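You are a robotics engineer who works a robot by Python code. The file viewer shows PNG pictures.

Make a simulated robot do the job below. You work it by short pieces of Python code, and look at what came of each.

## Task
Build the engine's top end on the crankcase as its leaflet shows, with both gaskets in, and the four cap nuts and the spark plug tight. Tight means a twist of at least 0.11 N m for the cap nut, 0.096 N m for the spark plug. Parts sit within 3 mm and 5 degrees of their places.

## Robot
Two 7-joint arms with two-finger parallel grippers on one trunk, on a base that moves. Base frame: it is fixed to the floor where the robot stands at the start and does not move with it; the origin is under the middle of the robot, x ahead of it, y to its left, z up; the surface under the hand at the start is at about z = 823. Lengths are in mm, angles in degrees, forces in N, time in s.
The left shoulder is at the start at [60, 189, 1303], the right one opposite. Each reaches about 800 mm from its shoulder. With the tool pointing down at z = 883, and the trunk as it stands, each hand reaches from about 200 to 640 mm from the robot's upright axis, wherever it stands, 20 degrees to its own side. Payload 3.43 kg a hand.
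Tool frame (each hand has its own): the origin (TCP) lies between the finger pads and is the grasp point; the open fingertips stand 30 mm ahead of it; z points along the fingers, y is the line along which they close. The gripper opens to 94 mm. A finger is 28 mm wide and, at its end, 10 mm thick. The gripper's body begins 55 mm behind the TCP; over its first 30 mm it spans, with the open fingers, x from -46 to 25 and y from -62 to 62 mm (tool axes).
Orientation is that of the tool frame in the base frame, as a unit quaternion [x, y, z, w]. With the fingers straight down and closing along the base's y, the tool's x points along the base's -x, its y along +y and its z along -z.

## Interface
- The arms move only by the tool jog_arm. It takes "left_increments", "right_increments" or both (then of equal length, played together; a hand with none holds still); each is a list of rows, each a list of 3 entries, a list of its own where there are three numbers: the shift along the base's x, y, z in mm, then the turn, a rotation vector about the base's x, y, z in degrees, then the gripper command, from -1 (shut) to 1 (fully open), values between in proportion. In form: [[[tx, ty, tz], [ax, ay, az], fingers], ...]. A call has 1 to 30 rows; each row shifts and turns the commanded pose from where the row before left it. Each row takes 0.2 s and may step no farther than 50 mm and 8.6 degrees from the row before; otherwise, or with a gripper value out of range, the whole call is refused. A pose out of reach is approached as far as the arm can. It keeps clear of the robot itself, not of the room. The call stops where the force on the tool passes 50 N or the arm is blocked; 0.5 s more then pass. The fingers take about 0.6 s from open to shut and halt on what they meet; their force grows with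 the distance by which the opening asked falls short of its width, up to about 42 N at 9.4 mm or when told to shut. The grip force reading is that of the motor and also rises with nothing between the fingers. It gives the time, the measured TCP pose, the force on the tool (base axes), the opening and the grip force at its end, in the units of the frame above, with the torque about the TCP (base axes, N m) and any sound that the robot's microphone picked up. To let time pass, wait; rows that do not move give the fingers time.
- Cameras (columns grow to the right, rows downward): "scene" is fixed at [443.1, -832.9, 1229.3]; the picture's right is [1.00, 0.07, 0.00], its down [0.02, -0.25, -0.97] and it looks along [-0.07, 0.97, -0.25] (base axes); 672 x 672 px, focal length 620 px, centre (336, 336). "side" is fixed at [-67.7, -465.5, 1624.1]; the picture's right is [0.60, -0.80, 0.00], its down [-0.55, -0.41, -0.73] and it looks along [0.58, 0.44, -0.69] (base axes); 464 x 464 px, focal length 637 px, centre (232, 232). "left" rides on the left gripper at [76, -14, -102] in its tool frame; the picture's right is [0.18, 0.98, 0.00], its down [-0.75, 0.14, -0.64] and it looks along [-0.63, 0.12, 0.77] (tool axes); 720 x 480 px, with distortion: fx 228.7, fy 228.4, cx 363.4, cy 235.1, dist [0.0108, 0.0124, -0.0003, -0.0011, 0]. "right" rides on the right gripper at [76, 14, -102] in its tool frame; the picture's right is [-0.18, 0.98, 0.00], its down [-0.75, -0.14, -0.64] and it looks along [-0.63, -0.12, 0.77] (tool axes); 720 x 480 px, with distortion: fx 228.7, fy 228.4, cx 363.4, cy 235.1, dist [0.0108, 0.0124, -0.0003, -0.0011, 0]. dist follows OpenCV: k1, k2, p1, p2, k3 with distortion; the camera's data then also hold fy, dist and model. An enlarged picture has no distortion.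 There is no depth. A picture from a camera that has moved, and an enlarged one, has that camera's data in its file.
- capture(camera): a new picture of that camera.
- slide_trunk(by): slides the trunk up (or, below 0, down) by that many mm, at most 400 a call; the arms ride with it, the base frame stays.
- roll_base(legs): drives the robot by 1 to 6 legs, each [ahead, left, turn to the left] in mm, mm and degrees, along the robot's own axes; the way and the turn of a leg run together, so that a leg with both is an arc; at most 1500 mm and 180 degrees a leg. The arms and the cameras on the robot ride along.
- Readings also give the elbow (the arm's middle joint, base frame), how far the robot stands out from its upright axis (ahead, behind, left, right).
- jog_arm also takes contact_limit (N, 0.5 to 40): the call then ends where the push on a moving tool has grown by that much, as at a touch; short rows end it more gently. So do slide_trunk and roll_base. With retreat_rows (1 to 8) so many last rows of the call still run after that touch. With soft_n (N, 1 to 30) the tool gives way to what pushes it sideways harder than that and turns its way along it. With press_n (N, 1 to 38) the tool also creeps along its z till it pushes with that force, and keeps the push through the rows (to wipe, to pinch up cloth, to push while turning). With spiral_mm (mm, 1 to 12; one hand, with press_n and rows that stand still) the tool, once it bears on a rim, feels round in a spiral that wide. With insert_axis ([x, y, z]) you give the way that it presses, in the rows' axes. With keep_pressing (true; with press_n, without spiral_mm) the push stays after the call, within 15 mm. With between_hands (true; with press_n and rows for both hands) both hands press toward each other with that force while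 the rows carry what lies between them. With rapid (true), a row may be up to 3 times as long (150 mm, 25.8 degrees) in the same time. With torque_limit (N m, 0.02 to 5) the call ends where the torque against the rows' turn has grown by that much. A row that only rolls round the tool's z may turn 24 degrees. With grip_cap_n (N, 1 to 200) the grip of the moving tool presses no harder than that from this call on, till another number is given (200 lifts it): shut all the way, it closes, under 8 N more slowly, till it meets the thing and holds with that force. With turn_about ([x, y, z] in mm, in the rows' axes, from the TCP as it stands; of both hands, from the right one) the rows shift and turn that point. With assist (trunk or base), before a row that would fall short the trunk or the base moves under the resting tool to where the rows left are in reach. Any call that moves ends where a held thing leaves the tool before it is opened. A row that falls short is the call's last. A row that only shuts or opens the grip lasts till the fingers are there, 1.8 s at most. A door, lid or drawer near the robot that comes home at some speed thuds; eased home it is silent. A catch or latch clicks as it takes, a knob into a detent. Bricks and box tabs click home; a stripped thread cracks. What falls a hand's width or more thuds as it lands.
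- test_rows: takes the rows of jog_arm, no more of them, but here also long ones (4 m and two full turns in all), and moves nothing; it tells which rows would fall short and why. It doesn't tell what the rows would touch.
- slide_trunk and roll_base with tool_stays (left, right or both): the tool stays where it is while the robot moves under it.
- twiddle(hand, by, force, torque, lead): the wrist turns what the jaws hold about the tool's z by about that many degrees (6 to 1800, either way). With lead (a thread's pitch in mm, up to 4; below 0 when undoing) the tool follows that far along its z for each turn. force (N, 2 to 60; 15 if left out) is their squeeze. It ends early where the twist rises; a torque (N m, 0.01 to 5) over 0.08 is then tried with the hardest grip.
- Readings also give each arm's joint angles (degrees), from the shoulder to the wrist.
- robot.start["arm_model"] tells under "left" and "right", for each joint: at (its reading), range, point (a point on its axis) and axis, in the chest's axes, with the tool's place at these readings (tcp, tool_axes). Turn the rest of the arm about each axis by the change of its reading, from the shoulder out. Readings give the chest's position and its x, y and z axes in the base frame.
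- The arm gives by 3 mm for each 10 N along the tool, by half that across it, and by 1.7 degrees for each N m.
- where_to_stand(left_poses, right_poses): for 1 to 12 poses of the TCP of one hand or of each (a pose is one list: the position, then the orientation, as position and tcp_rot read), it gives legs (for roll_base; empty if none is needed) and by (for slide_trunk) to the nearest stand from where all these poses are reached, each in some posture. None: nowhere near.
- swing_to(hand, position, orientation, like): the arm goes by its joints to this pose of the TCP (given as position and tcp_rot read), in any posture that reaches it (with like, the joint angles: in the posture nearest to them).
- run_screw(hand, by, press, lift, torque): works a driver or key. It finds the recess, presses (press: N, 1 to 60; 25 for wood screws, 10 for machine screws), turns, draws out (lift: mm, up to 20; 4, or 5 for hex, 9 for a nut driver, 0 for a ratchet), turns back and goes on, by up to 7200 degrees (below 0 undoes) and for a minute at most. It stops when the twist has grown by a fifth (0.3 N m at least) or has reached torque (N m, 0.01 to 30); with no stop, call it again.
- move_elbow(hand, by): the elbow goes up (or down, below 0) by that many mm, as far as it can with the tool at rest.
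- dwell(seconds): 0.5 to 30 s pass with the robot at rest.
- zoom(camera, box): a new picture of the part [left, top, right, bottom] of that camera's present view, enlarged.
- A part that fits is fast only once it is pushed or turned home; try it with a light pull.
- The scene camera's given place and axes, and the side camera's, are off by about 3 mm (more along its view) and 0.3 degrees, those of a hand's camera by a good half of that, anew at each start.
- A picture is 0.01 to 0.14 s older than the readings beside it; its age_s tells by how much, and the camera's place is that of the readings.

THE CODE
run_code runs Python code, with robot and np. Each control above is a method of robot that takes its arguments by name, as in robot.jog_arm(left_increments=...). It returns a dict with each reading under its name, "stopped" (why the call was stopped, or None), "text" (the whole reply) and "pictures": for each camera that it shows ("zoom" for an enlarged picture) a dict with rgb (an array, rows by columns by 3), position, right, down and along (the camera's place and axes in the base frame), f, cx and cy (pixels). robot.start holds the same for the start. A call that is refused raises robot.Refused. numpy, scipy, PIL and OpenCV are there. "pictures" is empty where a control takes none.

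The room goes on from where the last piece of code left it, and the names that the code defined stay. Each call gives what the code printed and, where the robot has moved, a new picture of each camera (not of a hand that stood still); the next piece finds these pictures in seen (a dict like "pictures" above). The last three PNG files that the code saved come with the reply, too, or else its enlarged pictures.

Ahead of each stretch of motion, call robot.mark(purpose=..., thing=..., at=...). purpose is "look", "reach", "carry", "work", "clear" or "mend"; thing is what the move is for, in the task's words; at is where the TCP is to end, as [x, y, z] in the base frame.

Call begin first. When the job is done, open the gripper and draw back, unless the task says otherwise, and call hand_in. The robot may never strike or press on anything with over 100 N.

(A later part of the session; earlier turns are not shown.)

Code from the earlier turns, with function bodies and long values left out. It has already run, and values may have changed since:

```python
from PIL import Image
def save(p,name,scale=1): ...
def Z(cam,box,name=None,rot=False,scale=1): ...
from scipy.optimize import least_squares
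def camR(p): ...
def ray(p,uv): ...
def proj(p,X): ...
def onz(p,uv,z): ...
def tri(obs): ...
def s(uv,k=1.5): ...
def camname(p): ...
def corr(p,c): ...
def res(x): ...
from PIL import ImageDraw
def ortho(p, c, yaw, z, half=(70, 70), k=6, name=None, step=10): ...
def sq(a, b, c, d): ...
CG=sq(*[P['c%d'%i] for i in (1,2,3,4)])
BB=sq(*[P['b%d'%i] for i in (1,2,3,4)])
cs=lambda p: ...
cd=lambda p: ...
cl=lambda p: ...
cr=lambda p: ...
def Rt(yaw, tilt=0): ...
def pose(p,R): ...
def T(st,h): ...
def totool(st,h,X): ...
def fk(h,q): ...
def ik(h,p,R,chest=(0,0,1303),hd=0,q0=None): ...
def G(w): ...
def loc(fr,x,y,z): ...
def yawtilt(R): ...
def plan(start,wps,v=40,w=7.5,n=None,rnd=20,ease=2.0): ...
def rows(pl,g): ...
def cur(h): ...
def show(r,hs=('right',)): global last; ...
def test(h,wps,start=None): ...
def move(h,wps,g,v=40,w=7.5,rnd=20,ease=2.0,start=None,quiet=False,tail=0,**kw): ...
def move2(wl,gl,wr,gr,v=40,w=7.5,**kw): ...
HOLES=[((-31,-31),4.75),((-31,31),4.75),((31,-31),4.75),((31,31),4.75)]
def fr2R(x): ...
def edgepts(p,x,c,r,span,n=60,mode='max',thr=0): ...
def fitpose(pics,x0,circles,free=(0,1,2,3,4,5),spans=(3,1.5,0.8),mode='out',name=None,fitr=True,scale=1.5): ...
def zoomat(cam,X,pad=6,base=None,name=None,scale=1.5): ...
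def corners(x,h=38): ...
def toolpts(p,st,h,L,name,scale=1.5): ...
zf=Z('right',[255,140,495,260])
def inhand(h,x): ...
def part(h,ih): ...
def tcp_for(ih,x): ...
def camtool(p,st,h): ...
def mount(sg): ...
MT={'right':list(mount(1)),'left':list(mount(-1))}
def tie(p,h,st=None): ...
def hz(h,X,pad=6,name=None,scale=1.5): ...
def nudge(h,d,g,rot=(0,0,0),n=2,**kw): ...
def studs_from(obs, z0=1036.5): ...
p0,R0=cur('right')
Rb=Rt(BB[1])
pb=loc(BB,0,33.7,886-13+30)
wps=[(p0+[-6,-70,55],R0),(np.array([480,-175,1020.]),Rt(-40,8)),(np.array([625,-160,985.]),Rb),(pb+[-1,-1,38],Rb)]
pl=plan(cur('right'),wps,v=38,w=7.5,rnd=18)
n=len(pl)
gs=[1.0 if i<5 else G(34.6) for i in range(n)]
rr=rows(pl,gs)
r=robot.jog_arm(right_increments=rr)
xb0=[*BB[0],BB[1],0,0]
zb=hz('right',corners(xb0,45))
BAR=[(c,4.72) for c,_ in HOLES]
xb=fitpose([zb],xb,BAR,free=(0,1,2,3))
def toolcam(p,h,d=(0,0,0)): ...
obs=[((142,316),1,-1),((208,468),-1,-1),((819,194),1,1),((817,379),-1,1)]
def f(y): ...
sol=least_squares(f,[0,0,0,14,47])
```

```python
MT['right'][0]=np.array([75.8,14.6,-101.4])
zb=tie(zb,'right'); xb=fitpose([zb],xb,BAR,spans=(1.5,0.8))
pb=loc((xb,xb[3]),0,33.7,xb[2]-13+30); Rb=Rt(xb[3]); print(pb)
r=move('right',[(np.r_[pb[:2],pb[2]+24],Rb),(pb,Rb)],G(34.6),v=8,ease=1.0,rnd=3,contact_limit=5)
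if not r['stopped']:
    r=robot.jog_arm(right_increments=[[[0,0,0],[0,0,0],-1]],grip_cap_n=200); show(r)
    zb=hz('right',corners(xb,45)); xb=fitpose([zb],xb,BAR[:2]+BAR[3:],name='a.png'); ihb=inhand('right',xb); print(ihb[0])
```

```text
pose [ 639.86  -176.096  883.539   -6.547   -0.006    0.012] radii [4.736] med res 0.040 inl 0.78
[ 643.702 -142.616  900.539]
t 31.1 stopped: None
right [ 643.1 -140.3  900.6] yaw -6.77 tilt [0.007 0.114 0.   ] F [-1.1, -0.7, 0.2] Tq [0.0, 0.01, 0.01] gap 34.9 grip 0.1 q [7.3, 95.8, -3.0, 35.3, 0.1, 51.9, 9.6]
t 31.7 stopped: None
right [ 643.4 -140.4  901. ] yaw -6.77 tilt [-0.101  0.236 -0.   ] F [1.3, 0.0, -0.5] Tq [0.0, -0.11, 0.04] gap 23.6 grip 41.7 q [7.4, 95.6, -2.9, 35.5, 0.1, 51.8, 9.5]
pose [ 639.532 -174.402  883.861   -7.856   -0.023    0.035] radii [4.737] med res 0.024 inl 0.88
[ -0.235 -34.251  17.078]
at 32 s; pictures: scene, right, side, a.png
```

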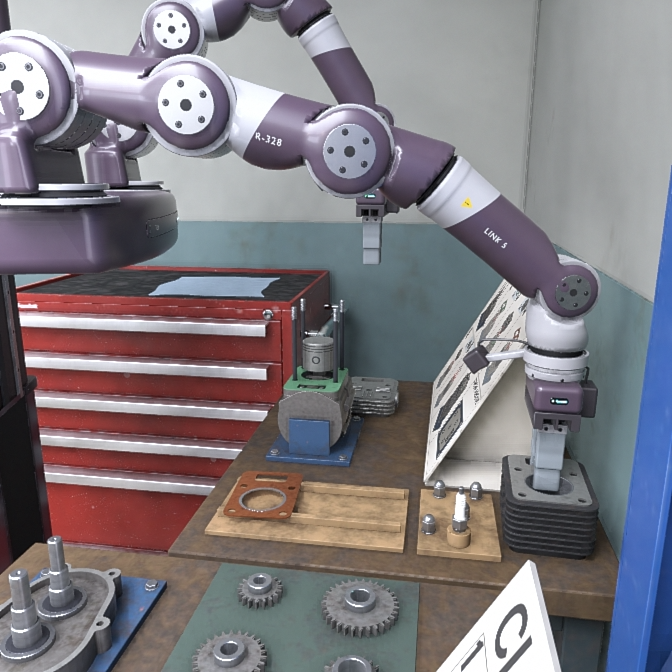

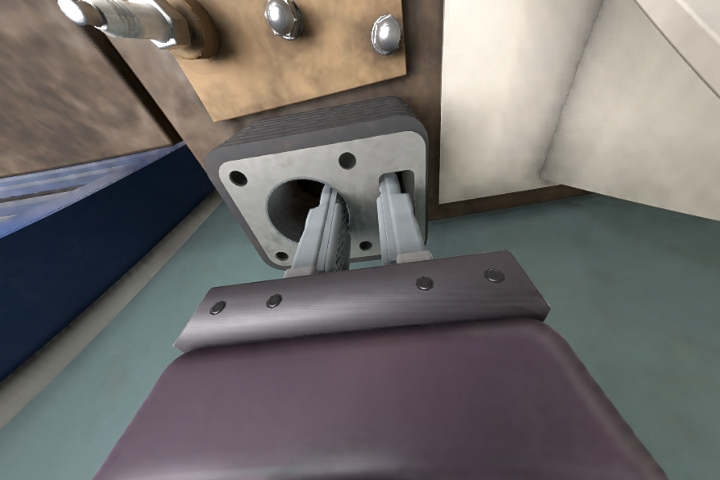

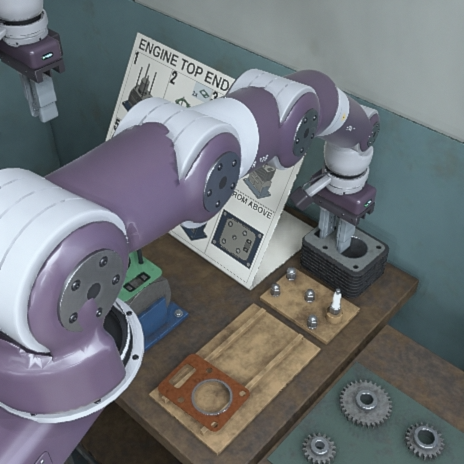

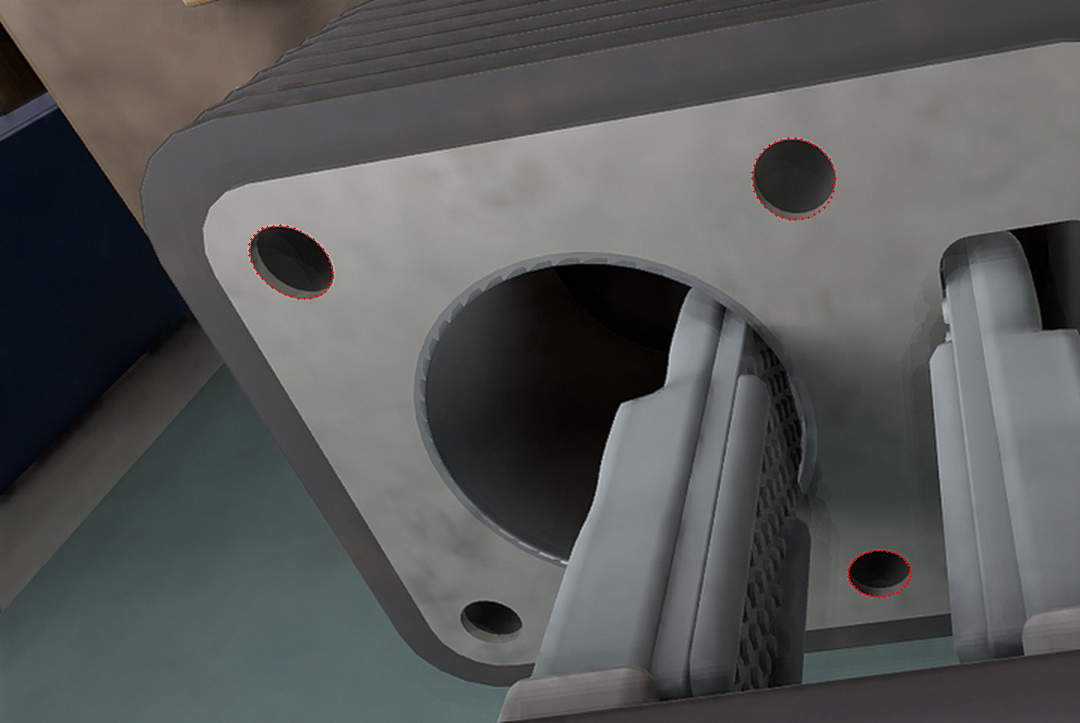

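```python
robot.mark(purpose='carry',thing='cylinder barrel onto the studs',at=[350.,51.,1012.])
p0,R0=cur('right')
r=move('right',[(p0+[-1,-2,25],R0)],-1,v=10,ease=1.5,tail=2)
xb=part('right',ihb); zb=hz('right',corners(xb,45)); xb=fitpose([zb],xb,BAR,name='a.png'); ihb=inhand('right',xb); print(ihb[0])
zs=zoomat('scene',[[580,-230,820],[700,-230,960]],name='b.png')
```

```text
t 33.2 stopped: None
right [ 641.1 -143.2  925.9] yaw -6.88 tilt [-0.021 -0.343  0.   ] F [-1.4, 0.1, -11.7] Tq [0.3, -0.01, 0.01] gap 23.6 grip 42.1 q [7.5, 87.3, 0.3, 43.5, -0.1, 48.4, 9.5]
pose [ 637.36  -177.173  908.824   -7.909   -0.099   -0.508] radii [4.745] med res 0.029 inl 0.94
[ -0.255 -34.183  17.066]
at 33 s; pictures: scene, right, side, a.png, b.png
```

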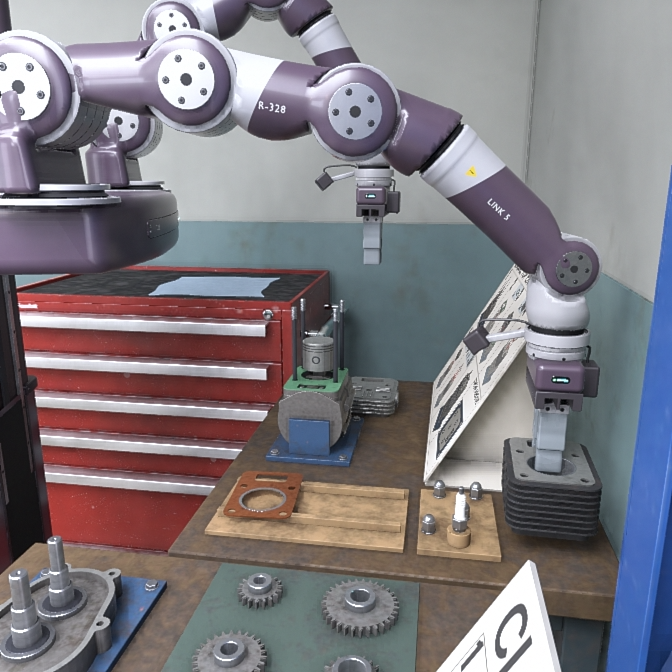

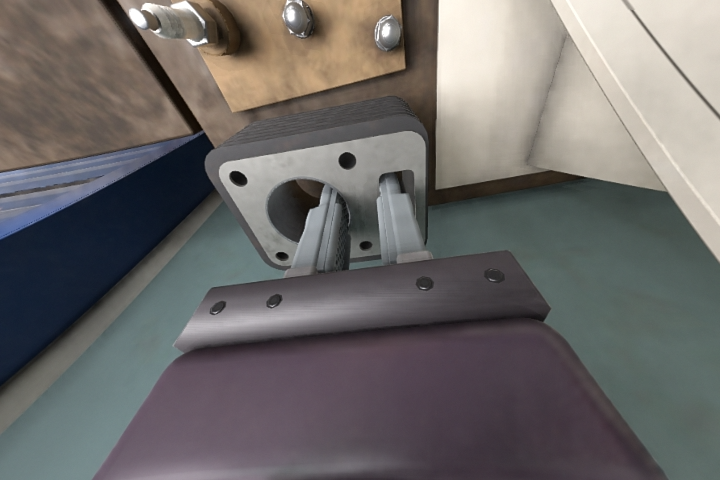

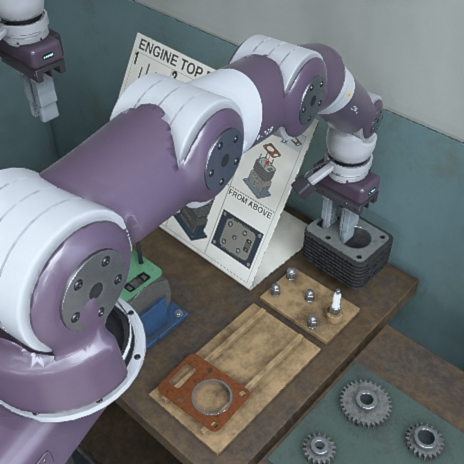

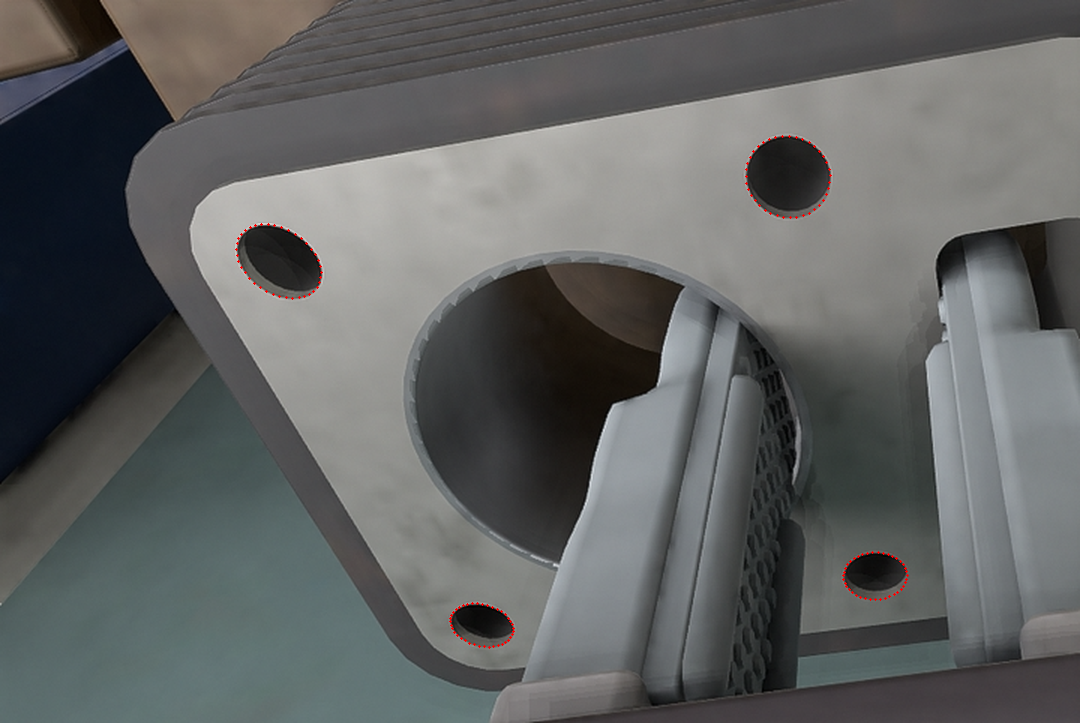

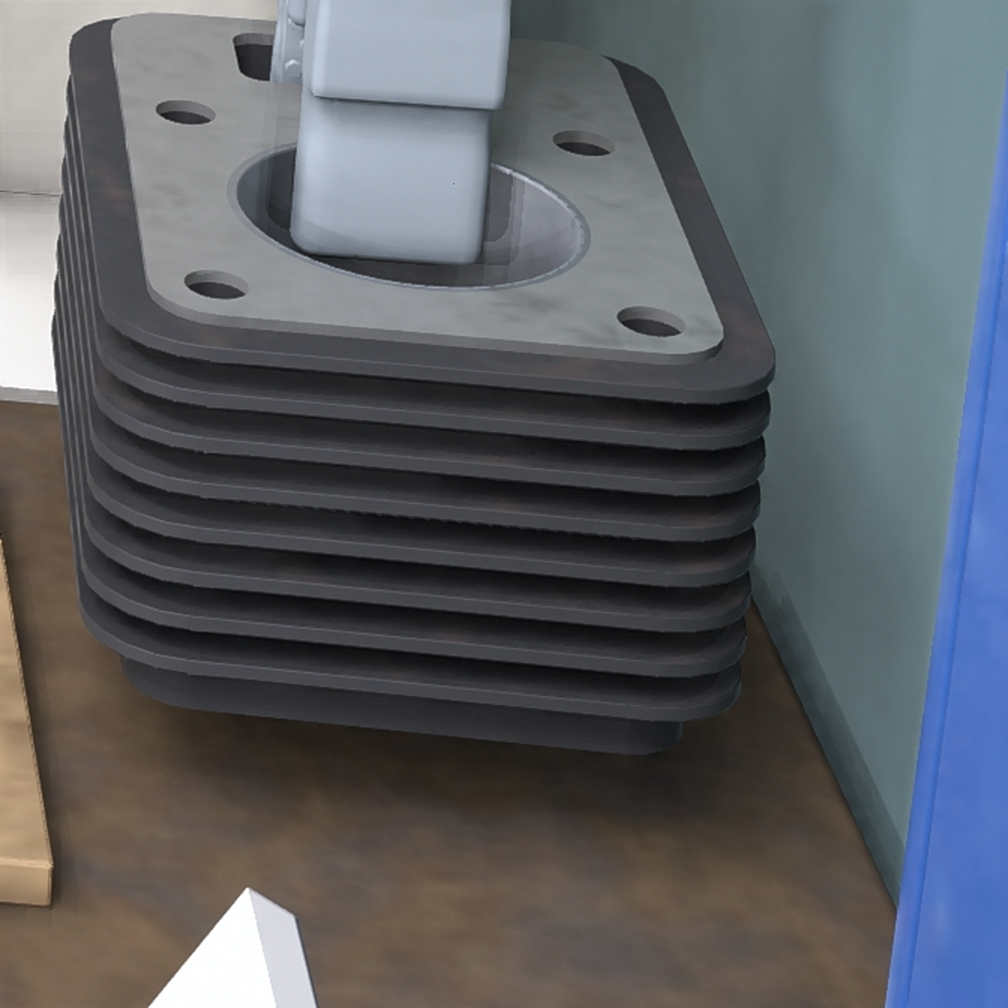

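```python
STc=np.array([353.3,84.6,1036.0,-5.28])
tgt=tcp_for(ihb,[STc[0],STc[1],STc[2]+62+12,STc[3]+180,0,0]); print(tgt[0],yawtilt(tgt[1]))
p0,R0=cur('right')
wps=[(np.array([634,-165,1000.]),R0),(np.array([490,-150,1132.]),Rt(60)),(np.array([385,-20,1134.]),Rt(140)),(tgt[0],tgt[1])]
pl=plan(cur('right'),wps,v=30,w=8,rnd=15,ease=2.5); print(len(pl)); rr=rows(pl,-1)
print(max(np.linalg.norm(a[1]) for a in rr))
```

```text
[ 350.974   50.534 1127.143] (np.float64(175.7472468983861), array([-0.129,  0.163, -0.   ]))
28
7.941953450207716
at 33 s; pictures: none, as the robot has not moved
```

```python
t=robot.test_rows(right_increments=rr)['text']; print(t)
if 'every row' in t:
    r=robot.jog_arm(right_increments=rr+[[[0,0,0],[0,0,0],-1]]*2); show(r)
    xb=part('right',ihb); zb=hz('right',corners(xb,45)); xb=fitpose([zb],xb,BAR); ihb=inhand('right',xb); print(ihb[0])
    zc=hz('right',[loc((STc,STc[3]),31,-40,925),loc((STc,STc[3]),31,40,925),loc((STc,STc[3]),48,60,1050),loc((STc,STc[3]),48,-80,1050),loc((STc,STc[3]),60,0,830)],name='a.png')
    zs=zoomat('scene',[[295,20,990],[410,120,1110]],name='b.png')
```

```text
every row is in reach
t 40.0 stopped: None
right [ 351.    50.1 1127.8] yaw 175.87 tilt [0.012 0.344 0.   ] F [0.2, -0.4, -12.4] Tq [-0.24, -0.02, 0.0] gap 23.6 grip 41.6 q [-30.3, 19.9, 20.2, 113.1, -0.8, 26.5, -134.7]
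pose [ 353.232   84.139 1110.688  175.11    -0.074    0.278] radii [4.732] med res 0.027 inl 0.99
[ -0.326 -34.108  17.118]
at 40 s; pictures: scene, right, side, a.png, b.png
```

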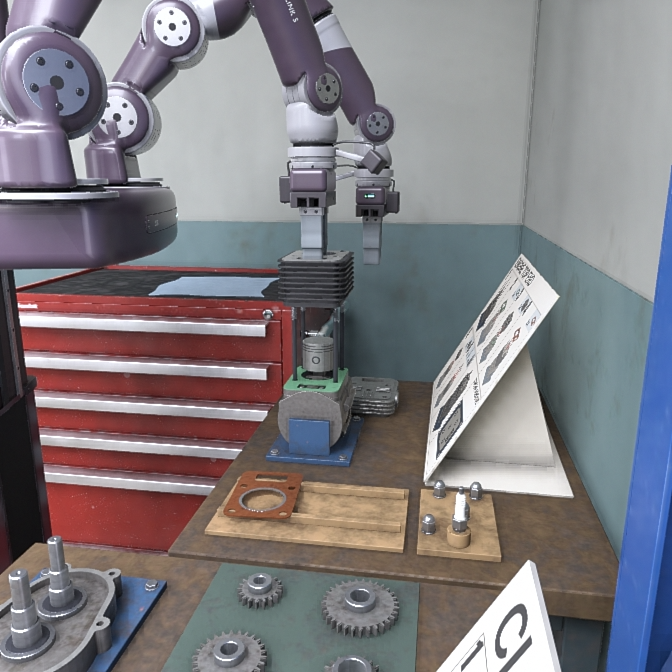

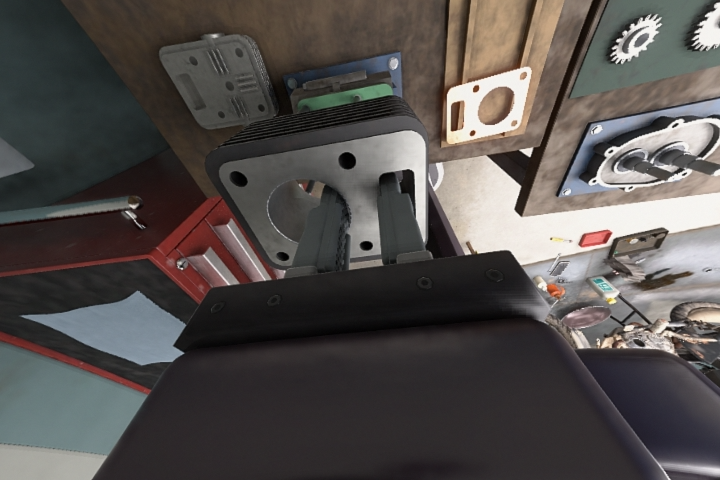

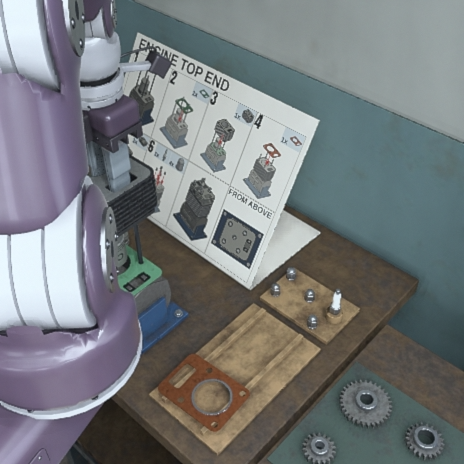

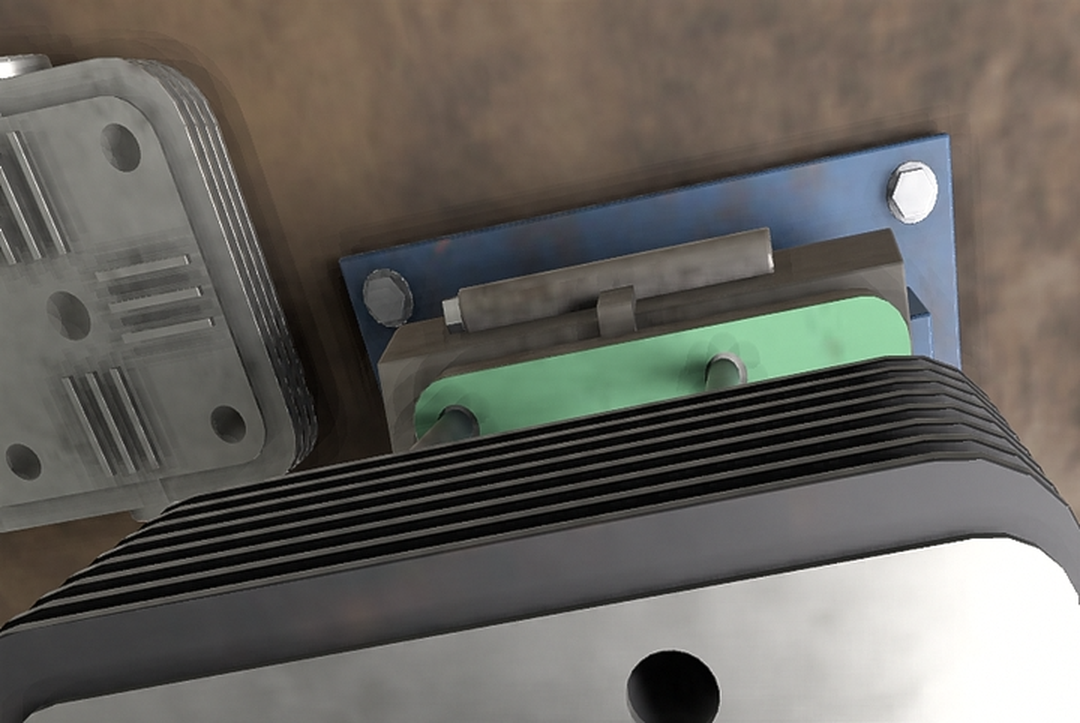

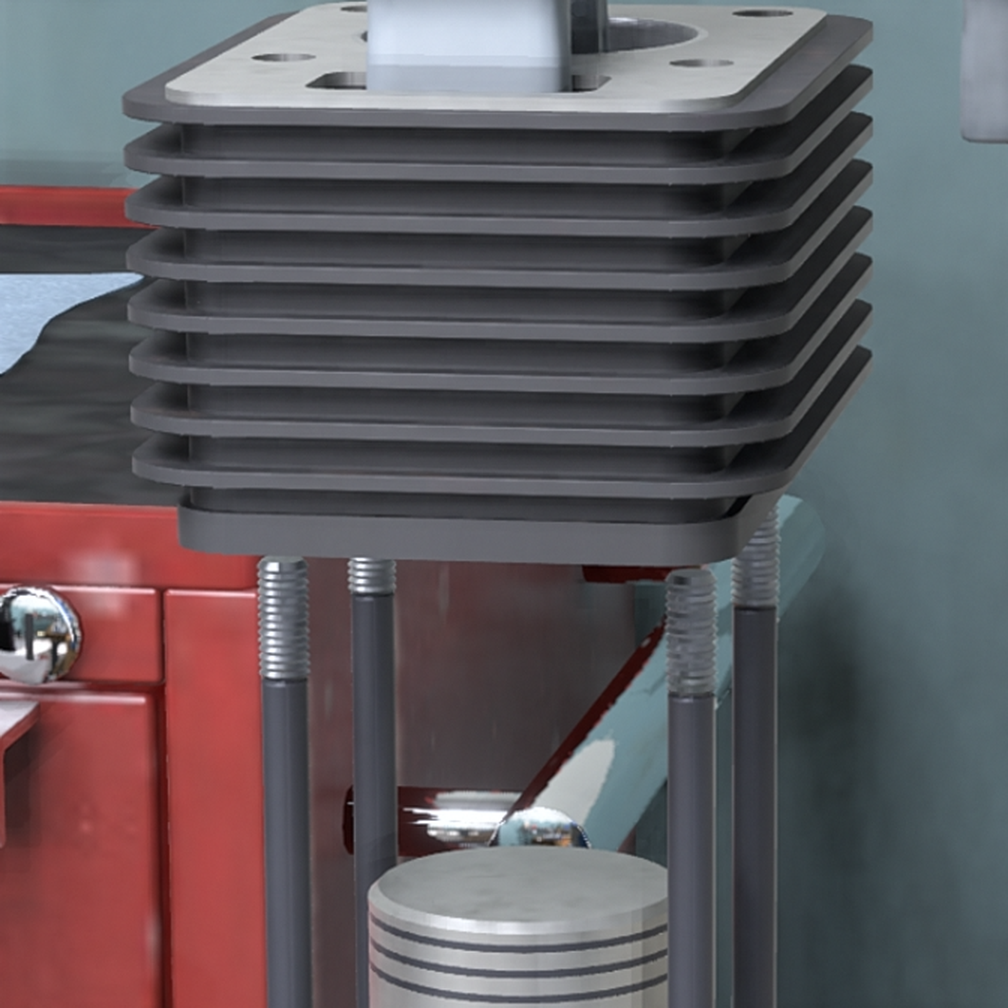

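```python
zs_b=zs
zc=hz('right',[loc((STc,STc[3]),31,-31,925),loc((STc,STc[3]),31,31,925)],pad=12)
def ortho2(p,fr,z,cx,cy,half,k,name): return ortho(p,loc(fr,cx,cy,z),fr[1],z,half,k,name,step=1 if half[0]<=8 else 5)
_=ortho2(zc,(STc,STc[3]),923.5,31,-31,(8,10),45,'a.png'); _=ortho2(zc,(STc,STc[3]),923.5,31,31,(8,10),45,'b.png')
lc=robot.capture(camera='left')['pictures']['left']; save(lc,'c.png',1.5)
```

```text
at 40 s; pictures: a.png, b.png, c.png
```

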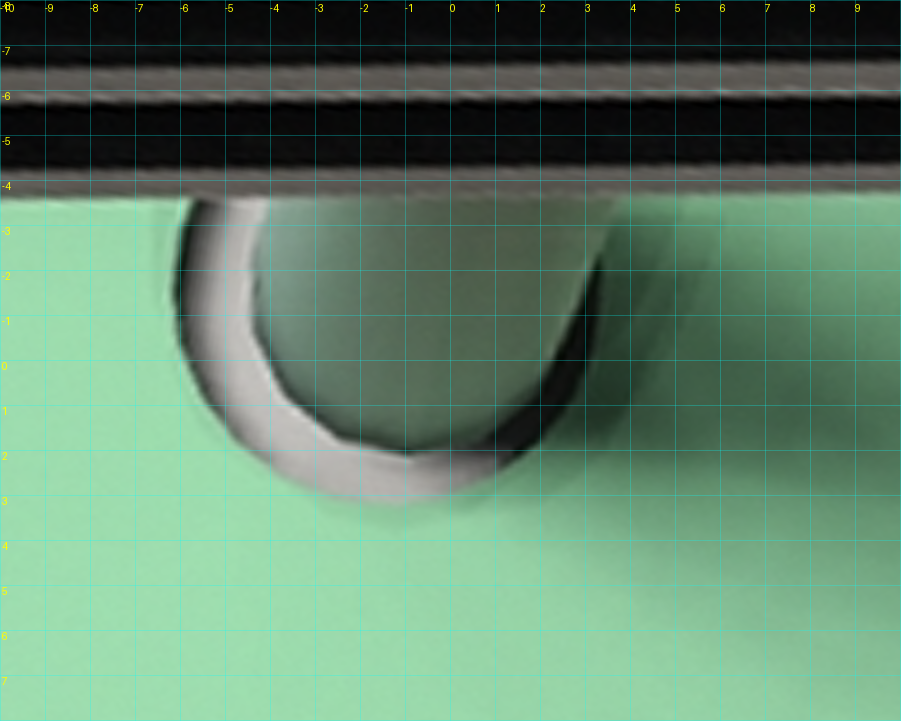

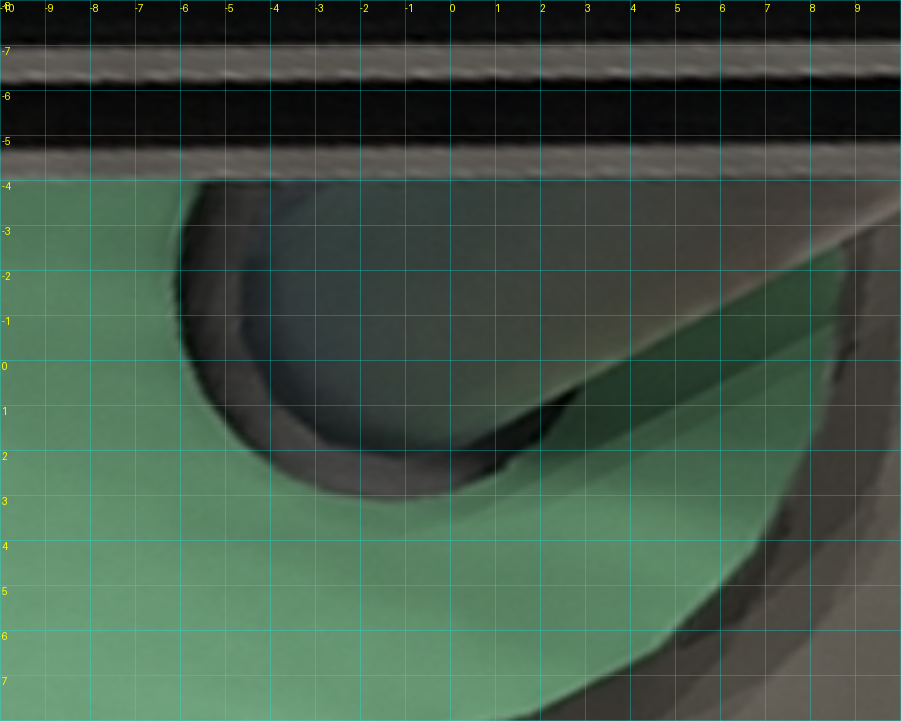

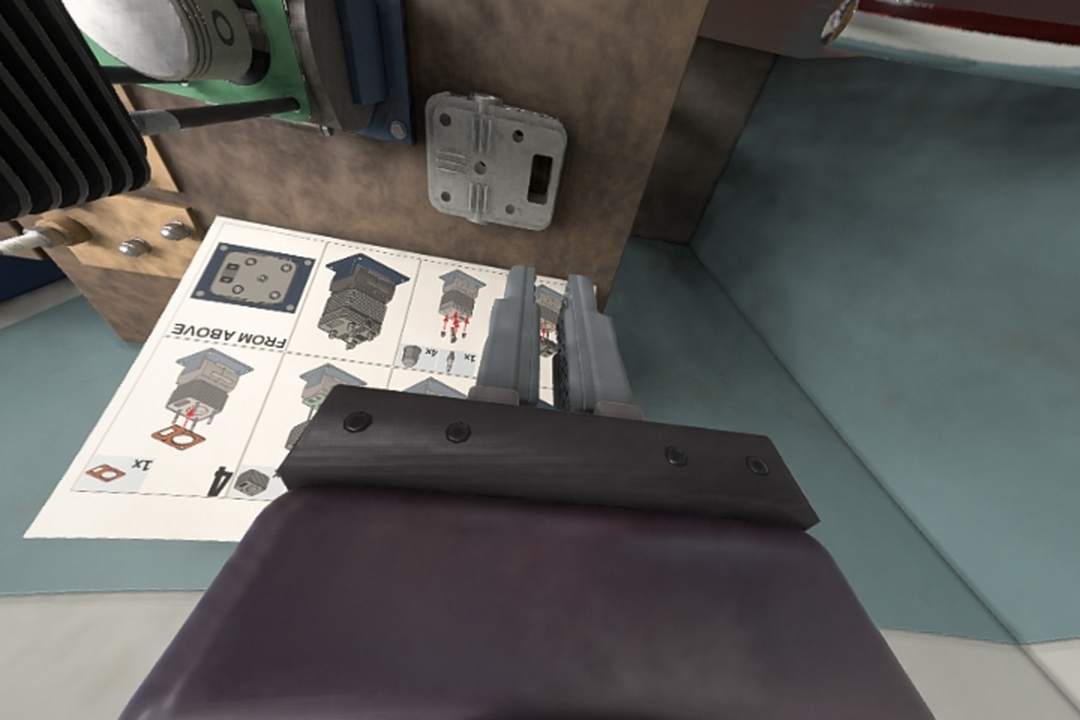

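```python
def ony(p,uv,y):
    o,d=ray(p,uv); return o+d*(y-o[1])/d[1]
q=cs(zs_b); fr=(STc,STc[3])
for nm,uv,l in [('holeA',(283,57),(-31,-31)),('holeC',(701,63),(31,-31)),('holeD',(762,13),(31,31)),('studA',(284,600),(-31,-31)),('studC',(691,620),(31,-31)),('studB',(372,575),(-31,31)),('studD',(756,570),(31,31)),
  ('studA low',(288,980),(-31,-31)),('studC low',(690.5,980),(31,-31))]:
    X=ony(q,s(uv),loc(fr,*l,0)[1]); print(nm,X,X[0]-loc(fr,*l,0)[0])
# silhouettes: overlay the barrel's outline at the hand-camera pose
def outline(z,hw=41,y0=-41,y1=72,rc=10):
    o=[]
    for cx,cy,a0 in [(hw-rc,y1-rc,0),(-hw+rc,y1-rc,90),(-hw+rc,y0+rc,180),(hw-rc,y0+rc,270)]:
        for a in np.radians(np.linspace(a0,a0+90,7)): o.append([cx+rc*np.cos(a),cy+rc*np.sin(a),z])
    return np.array(o)
def overlay(p,Xs,name,scale=1.5,r=1.5):
    I=Image.fromarray(p['rgb']).resize((int(p['rgb'].shape[1]*scale),int(p['rgb'].shape[0]*scale)),Image.LANCZOS); d=ImageDraw.Draw(I)
    for X,col in zip(Xs,[(255,0,0),(255,255,0),(0,255,0),(0,255,255)]):
        for u,v in (proj(p,X)+.5)*scale-.5: d.ellipse([u-r,v-r,u+r,v+r],fill=col)
    I.save(name)
W=lambda x,L: fr2R(x).apply(L)+x[:3]
overlay(q,[W(xb,np.r_[outline(0),outline(-62),[[a,b,0] for (a,b),_ in HOLES]]),np.array([loc(fr,a+e,b,z) for (a,b),_ in HOLES for e in (-3.5,3.5) for z in (1036,1015,995)])],'a.png')
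```

```text
holeA [ 321.379   56.584 1112.042] 1.8001994552805627
holeC [ 383.196   50.879 1112.436] 1.879955409986394
holeD [ 388.475  112.616 1112.44 ] 1.4534304445531916
studA [ 320.158   56.584 1030.618] 0.5791588629584226
studC [ 381.751   50.879 1029.75 ] 0.4350821815031054
studB [ 325.864  118.321 1021.445] 0.5799428453555606
studD [ 387.79   112.616 1024.385] 0.7692233744228361
studA low [319.776  56.584 971.38 ] 0.19742131260989026
studC low [381.681  50.879 974.213] 0.3654890635426682
at 40 s; pictures: a.png
```

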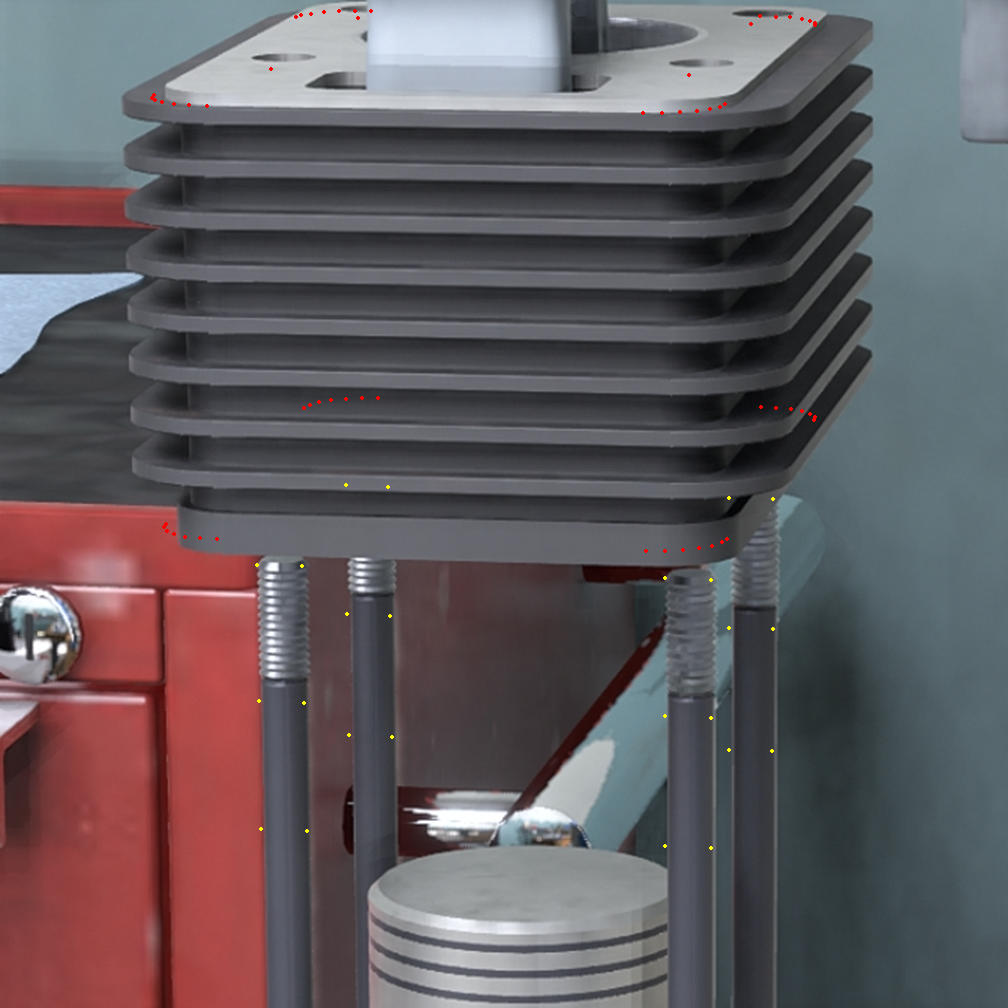

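```python
t1=tcp_for(ihb,[351.9,83.75,xb[2]-5,174.72,-0.02,0.07]); p0,R0=cur('right')
d=t1[0]-p0; rv=np.degrees((t1[1]*R0.inv()).as_rotvec()); print(d,rv)
rr=[[list(map(float,d)),list(map(float,rv)),-1]]+[[[0,0,-2.5],[0,0,0],-1]]*4+[[[0,0,-5],[0,0,0],-1]]*4
r=robot.jog_arm(right_increments=rr,contact_limit=6); show(r)
xb=part('right',ihb); zb=hz('right',corners(xb,45)); xb=fitpose([zb],xb,BAR); ihb=inhand('right',xb); print(ihb[0])
zs=zoomat('scene',[[295,20,960],[410,120,1090]],name='b.png')
```

```text
[-1.5   -0.363 -4.971] [-0.035  0.211 -0.39 ]
t 42.3 stopped: None
right [ 351.1   49.1 1093.7] yaw 175.41 tilt [-0.105  0.234 -0.   ] F [-0.2, 0.2, -12.9] Tq [-0.28, 0.01, 0.02] gap 23.6 grip 42.2 q [-30.3, 24.0, 23.0, 111.9, -0.7, 20.9, -134.3]
pose [ 353.565   83.102 1076.505  174.672    0.034    0.145] radii [4.733] med res 0.028 inl 0.99
[ -0.332 -34.122  17.132]
at 42 s; pictures: scene, right, side, b.png
```

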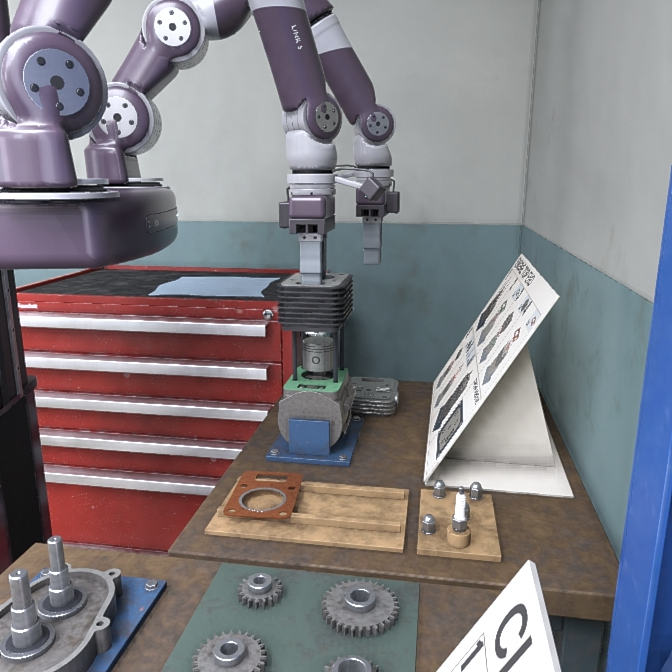

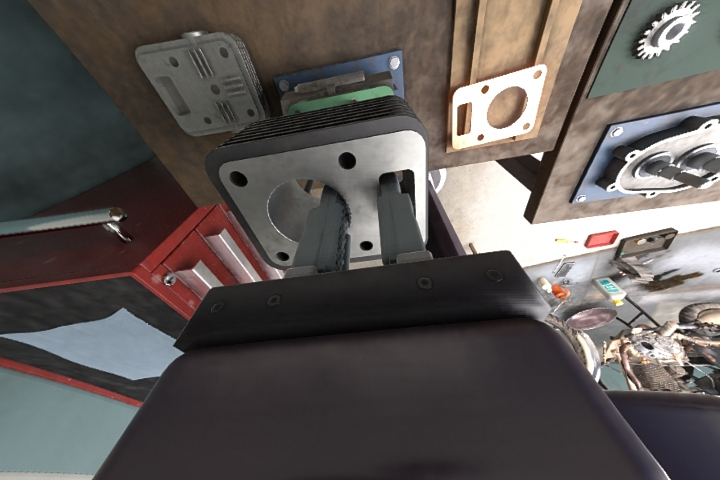

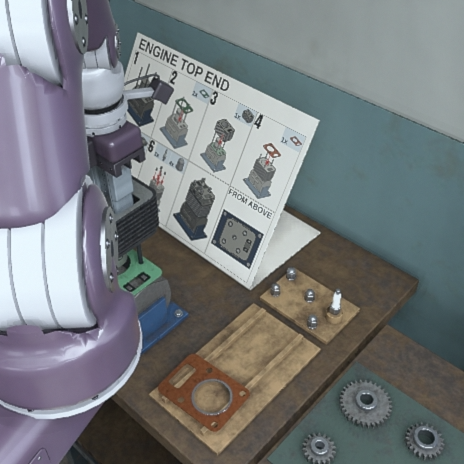

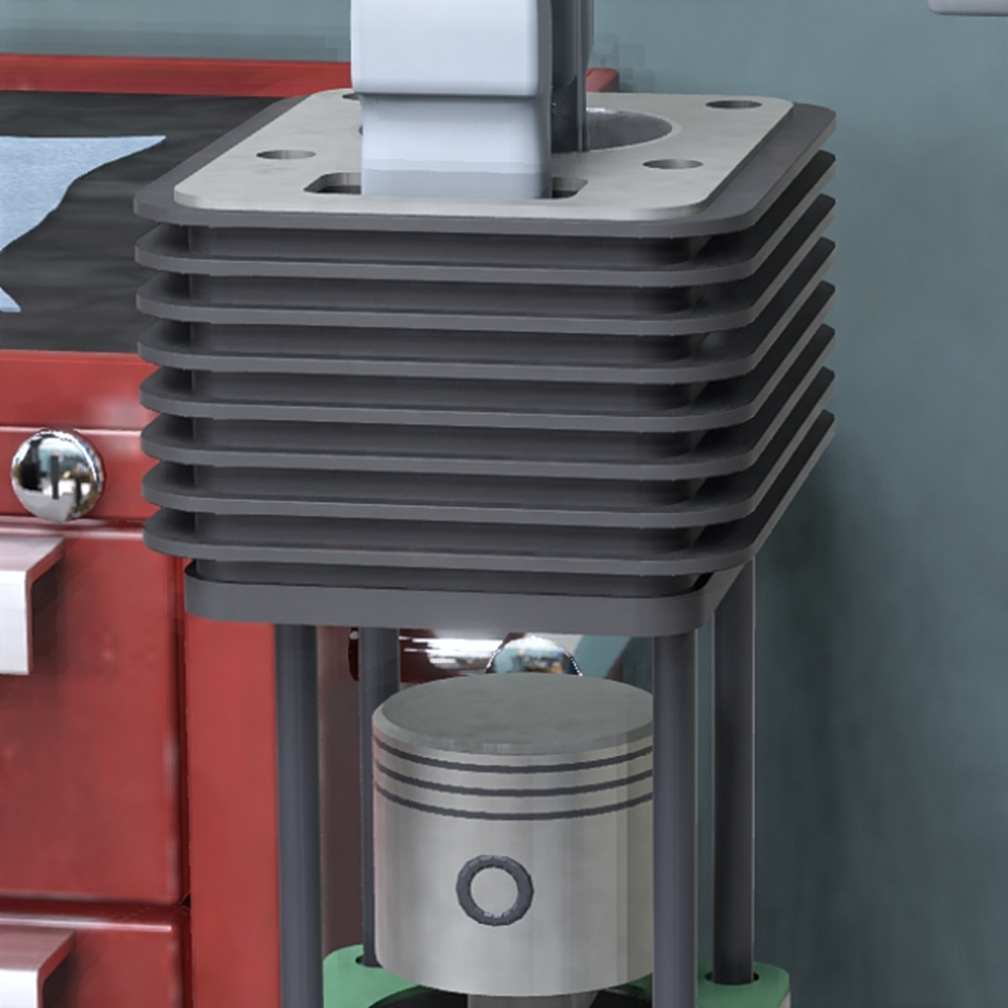

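```python
rr=[[[0,0,-9],[0,0,0],-1]]*3+[[[0,0,-3],[0,0,0],-1]]*3+[[[0,0,-8.4],[0,0,0],-1]]*5+[[[0,0,-2],[0,0,0],-1]]*6
r=robot.jog_arm(right_increments=rr,contact_limit=6); show(r)
xb=part('right',ihb); zb=hz('right',corners(xb,48),name='a.png')
zs=zoomat('scene',[[295,20,900],[410,120,1050]],name='b.png')
```

```text
t 47.2 stopped: stopped in row 16 (right hand): the force on the tool changed by as much as was asked; the commanded pose now lies on the row's line, as far along as the tool got
right [ 349.4   49.4 1009.2] yaw 175.41 tilt [0.009 0.229 0.   ] F [0.7, 1.3, -11.3] Tq [-0.21, 0.01, 0.0] gap 23.6 grip 42.4 q [-30.4, 36.1, 28.4, 105.2, -0.9, 10.1, -134.0]
at 47 s; pictures: scene, right, side, a.png, b.png
```

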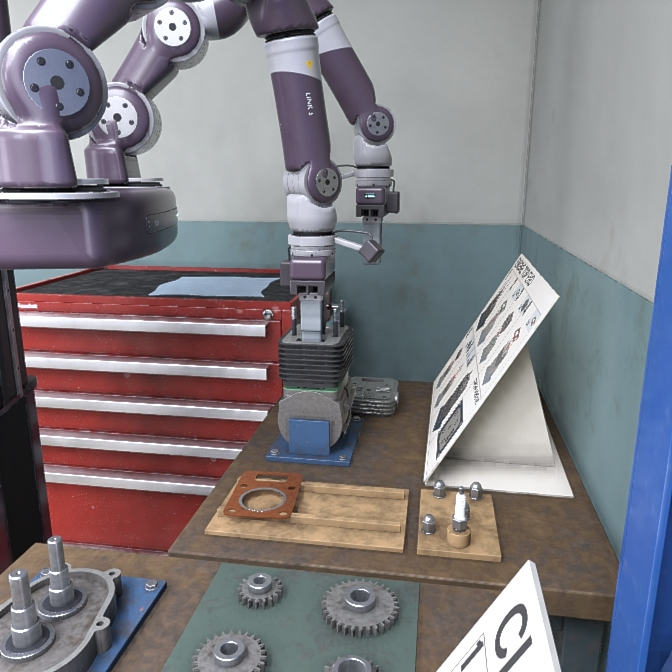

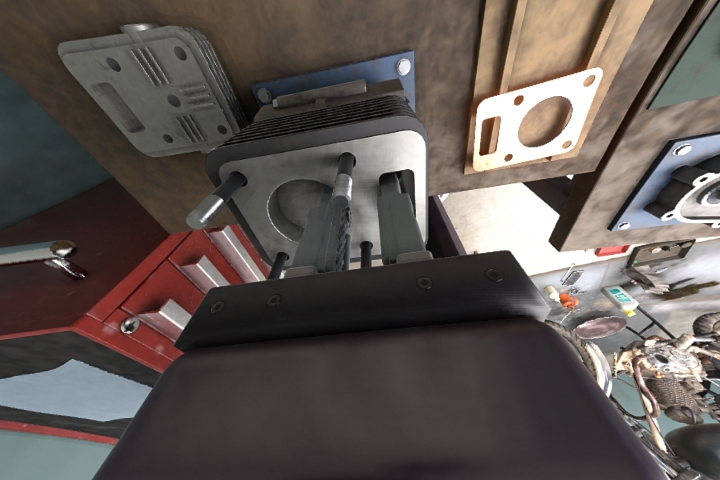

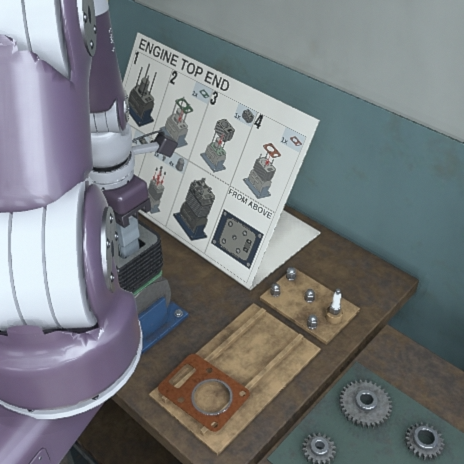

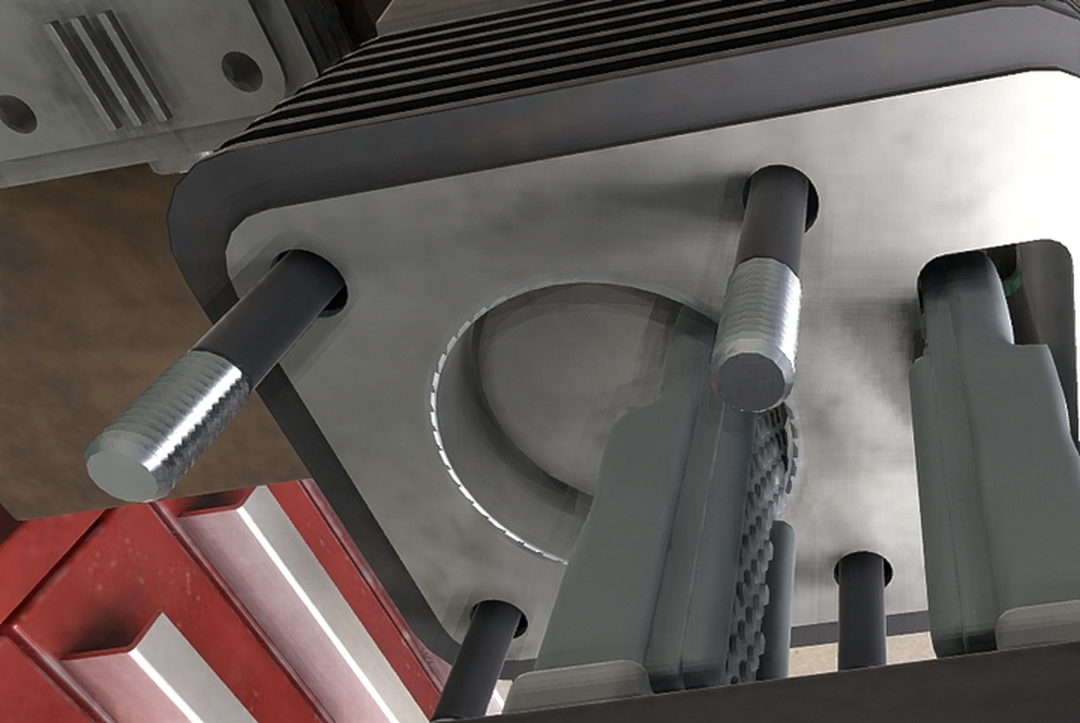

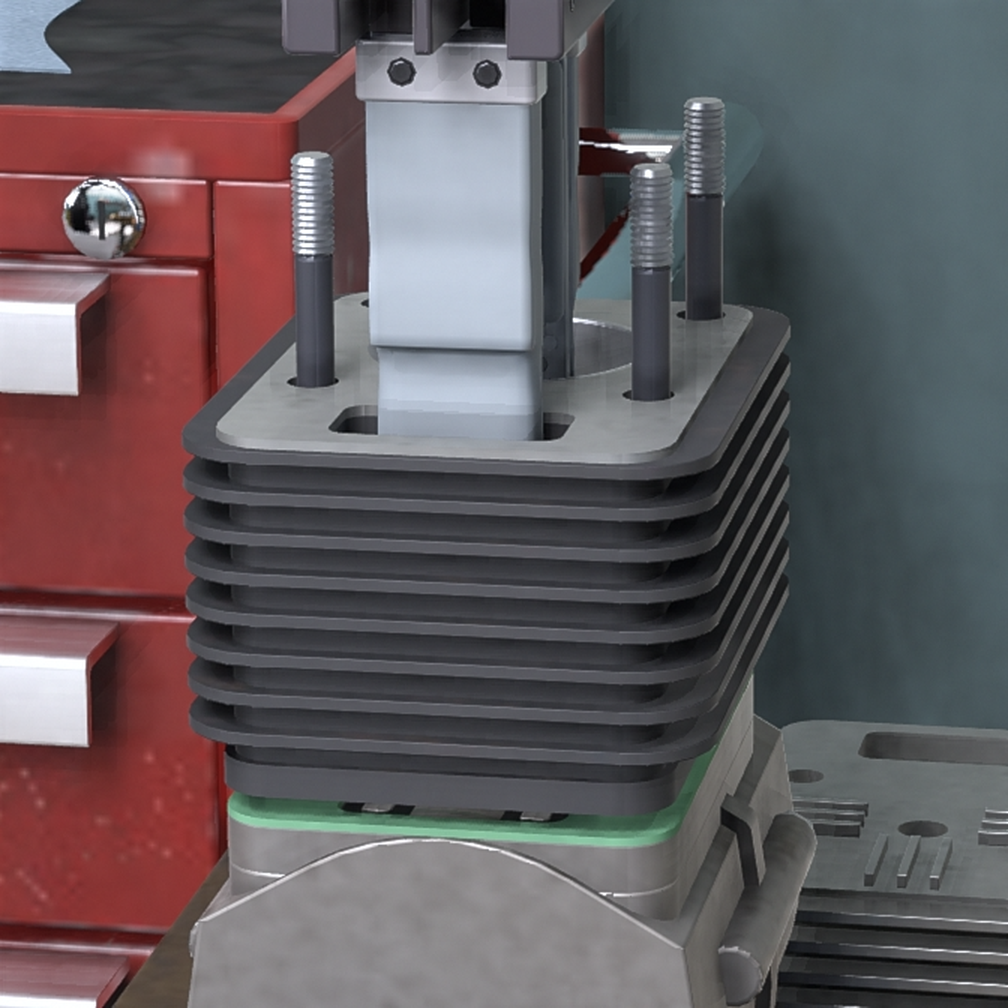

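```python
robot.mark(purpose='clear',thing='cylinder barrel',at=[349.,49.,1080.])
r=robot.jog_arm(right_increments=[[[0,0,0],[0,0,0],G(31)]]); show(r); print([l for l in r['text'].split('\n') if 'sound' in l or 'hear' in l])
zs=zoomat('scene',[[295,20,900],[410,120,1050]],name='b.png')
xc0=np.array([*CG[0],CG[1],0,0]); 
zc=hz('right',corners(xc0,45)); xc=fitpose([zc],xc0,BAR,free=(0,1,2,3),name='a.png')
```

```text
t 47.8 stopped: None
right [ 349.1   49.4 1009.3] yaw 175.41 tilt [-0.105  0.234 -0.   ] F [-0.1, -0.5, 0.8] Tq [0.02, -0.03, -0.03] gap 30.6 grip 0.1 q [-30.4, 36.2, 28.3, 105.0, -1.2, 10.2, -133.7]
[]
pose [ 303.882 -145.469  834.217   -1.59     0.       0.   ] radii [4.725] med res 0.056 inl 0.88
at 48 s; pictures: scene, right, side, b.png, a.png
```

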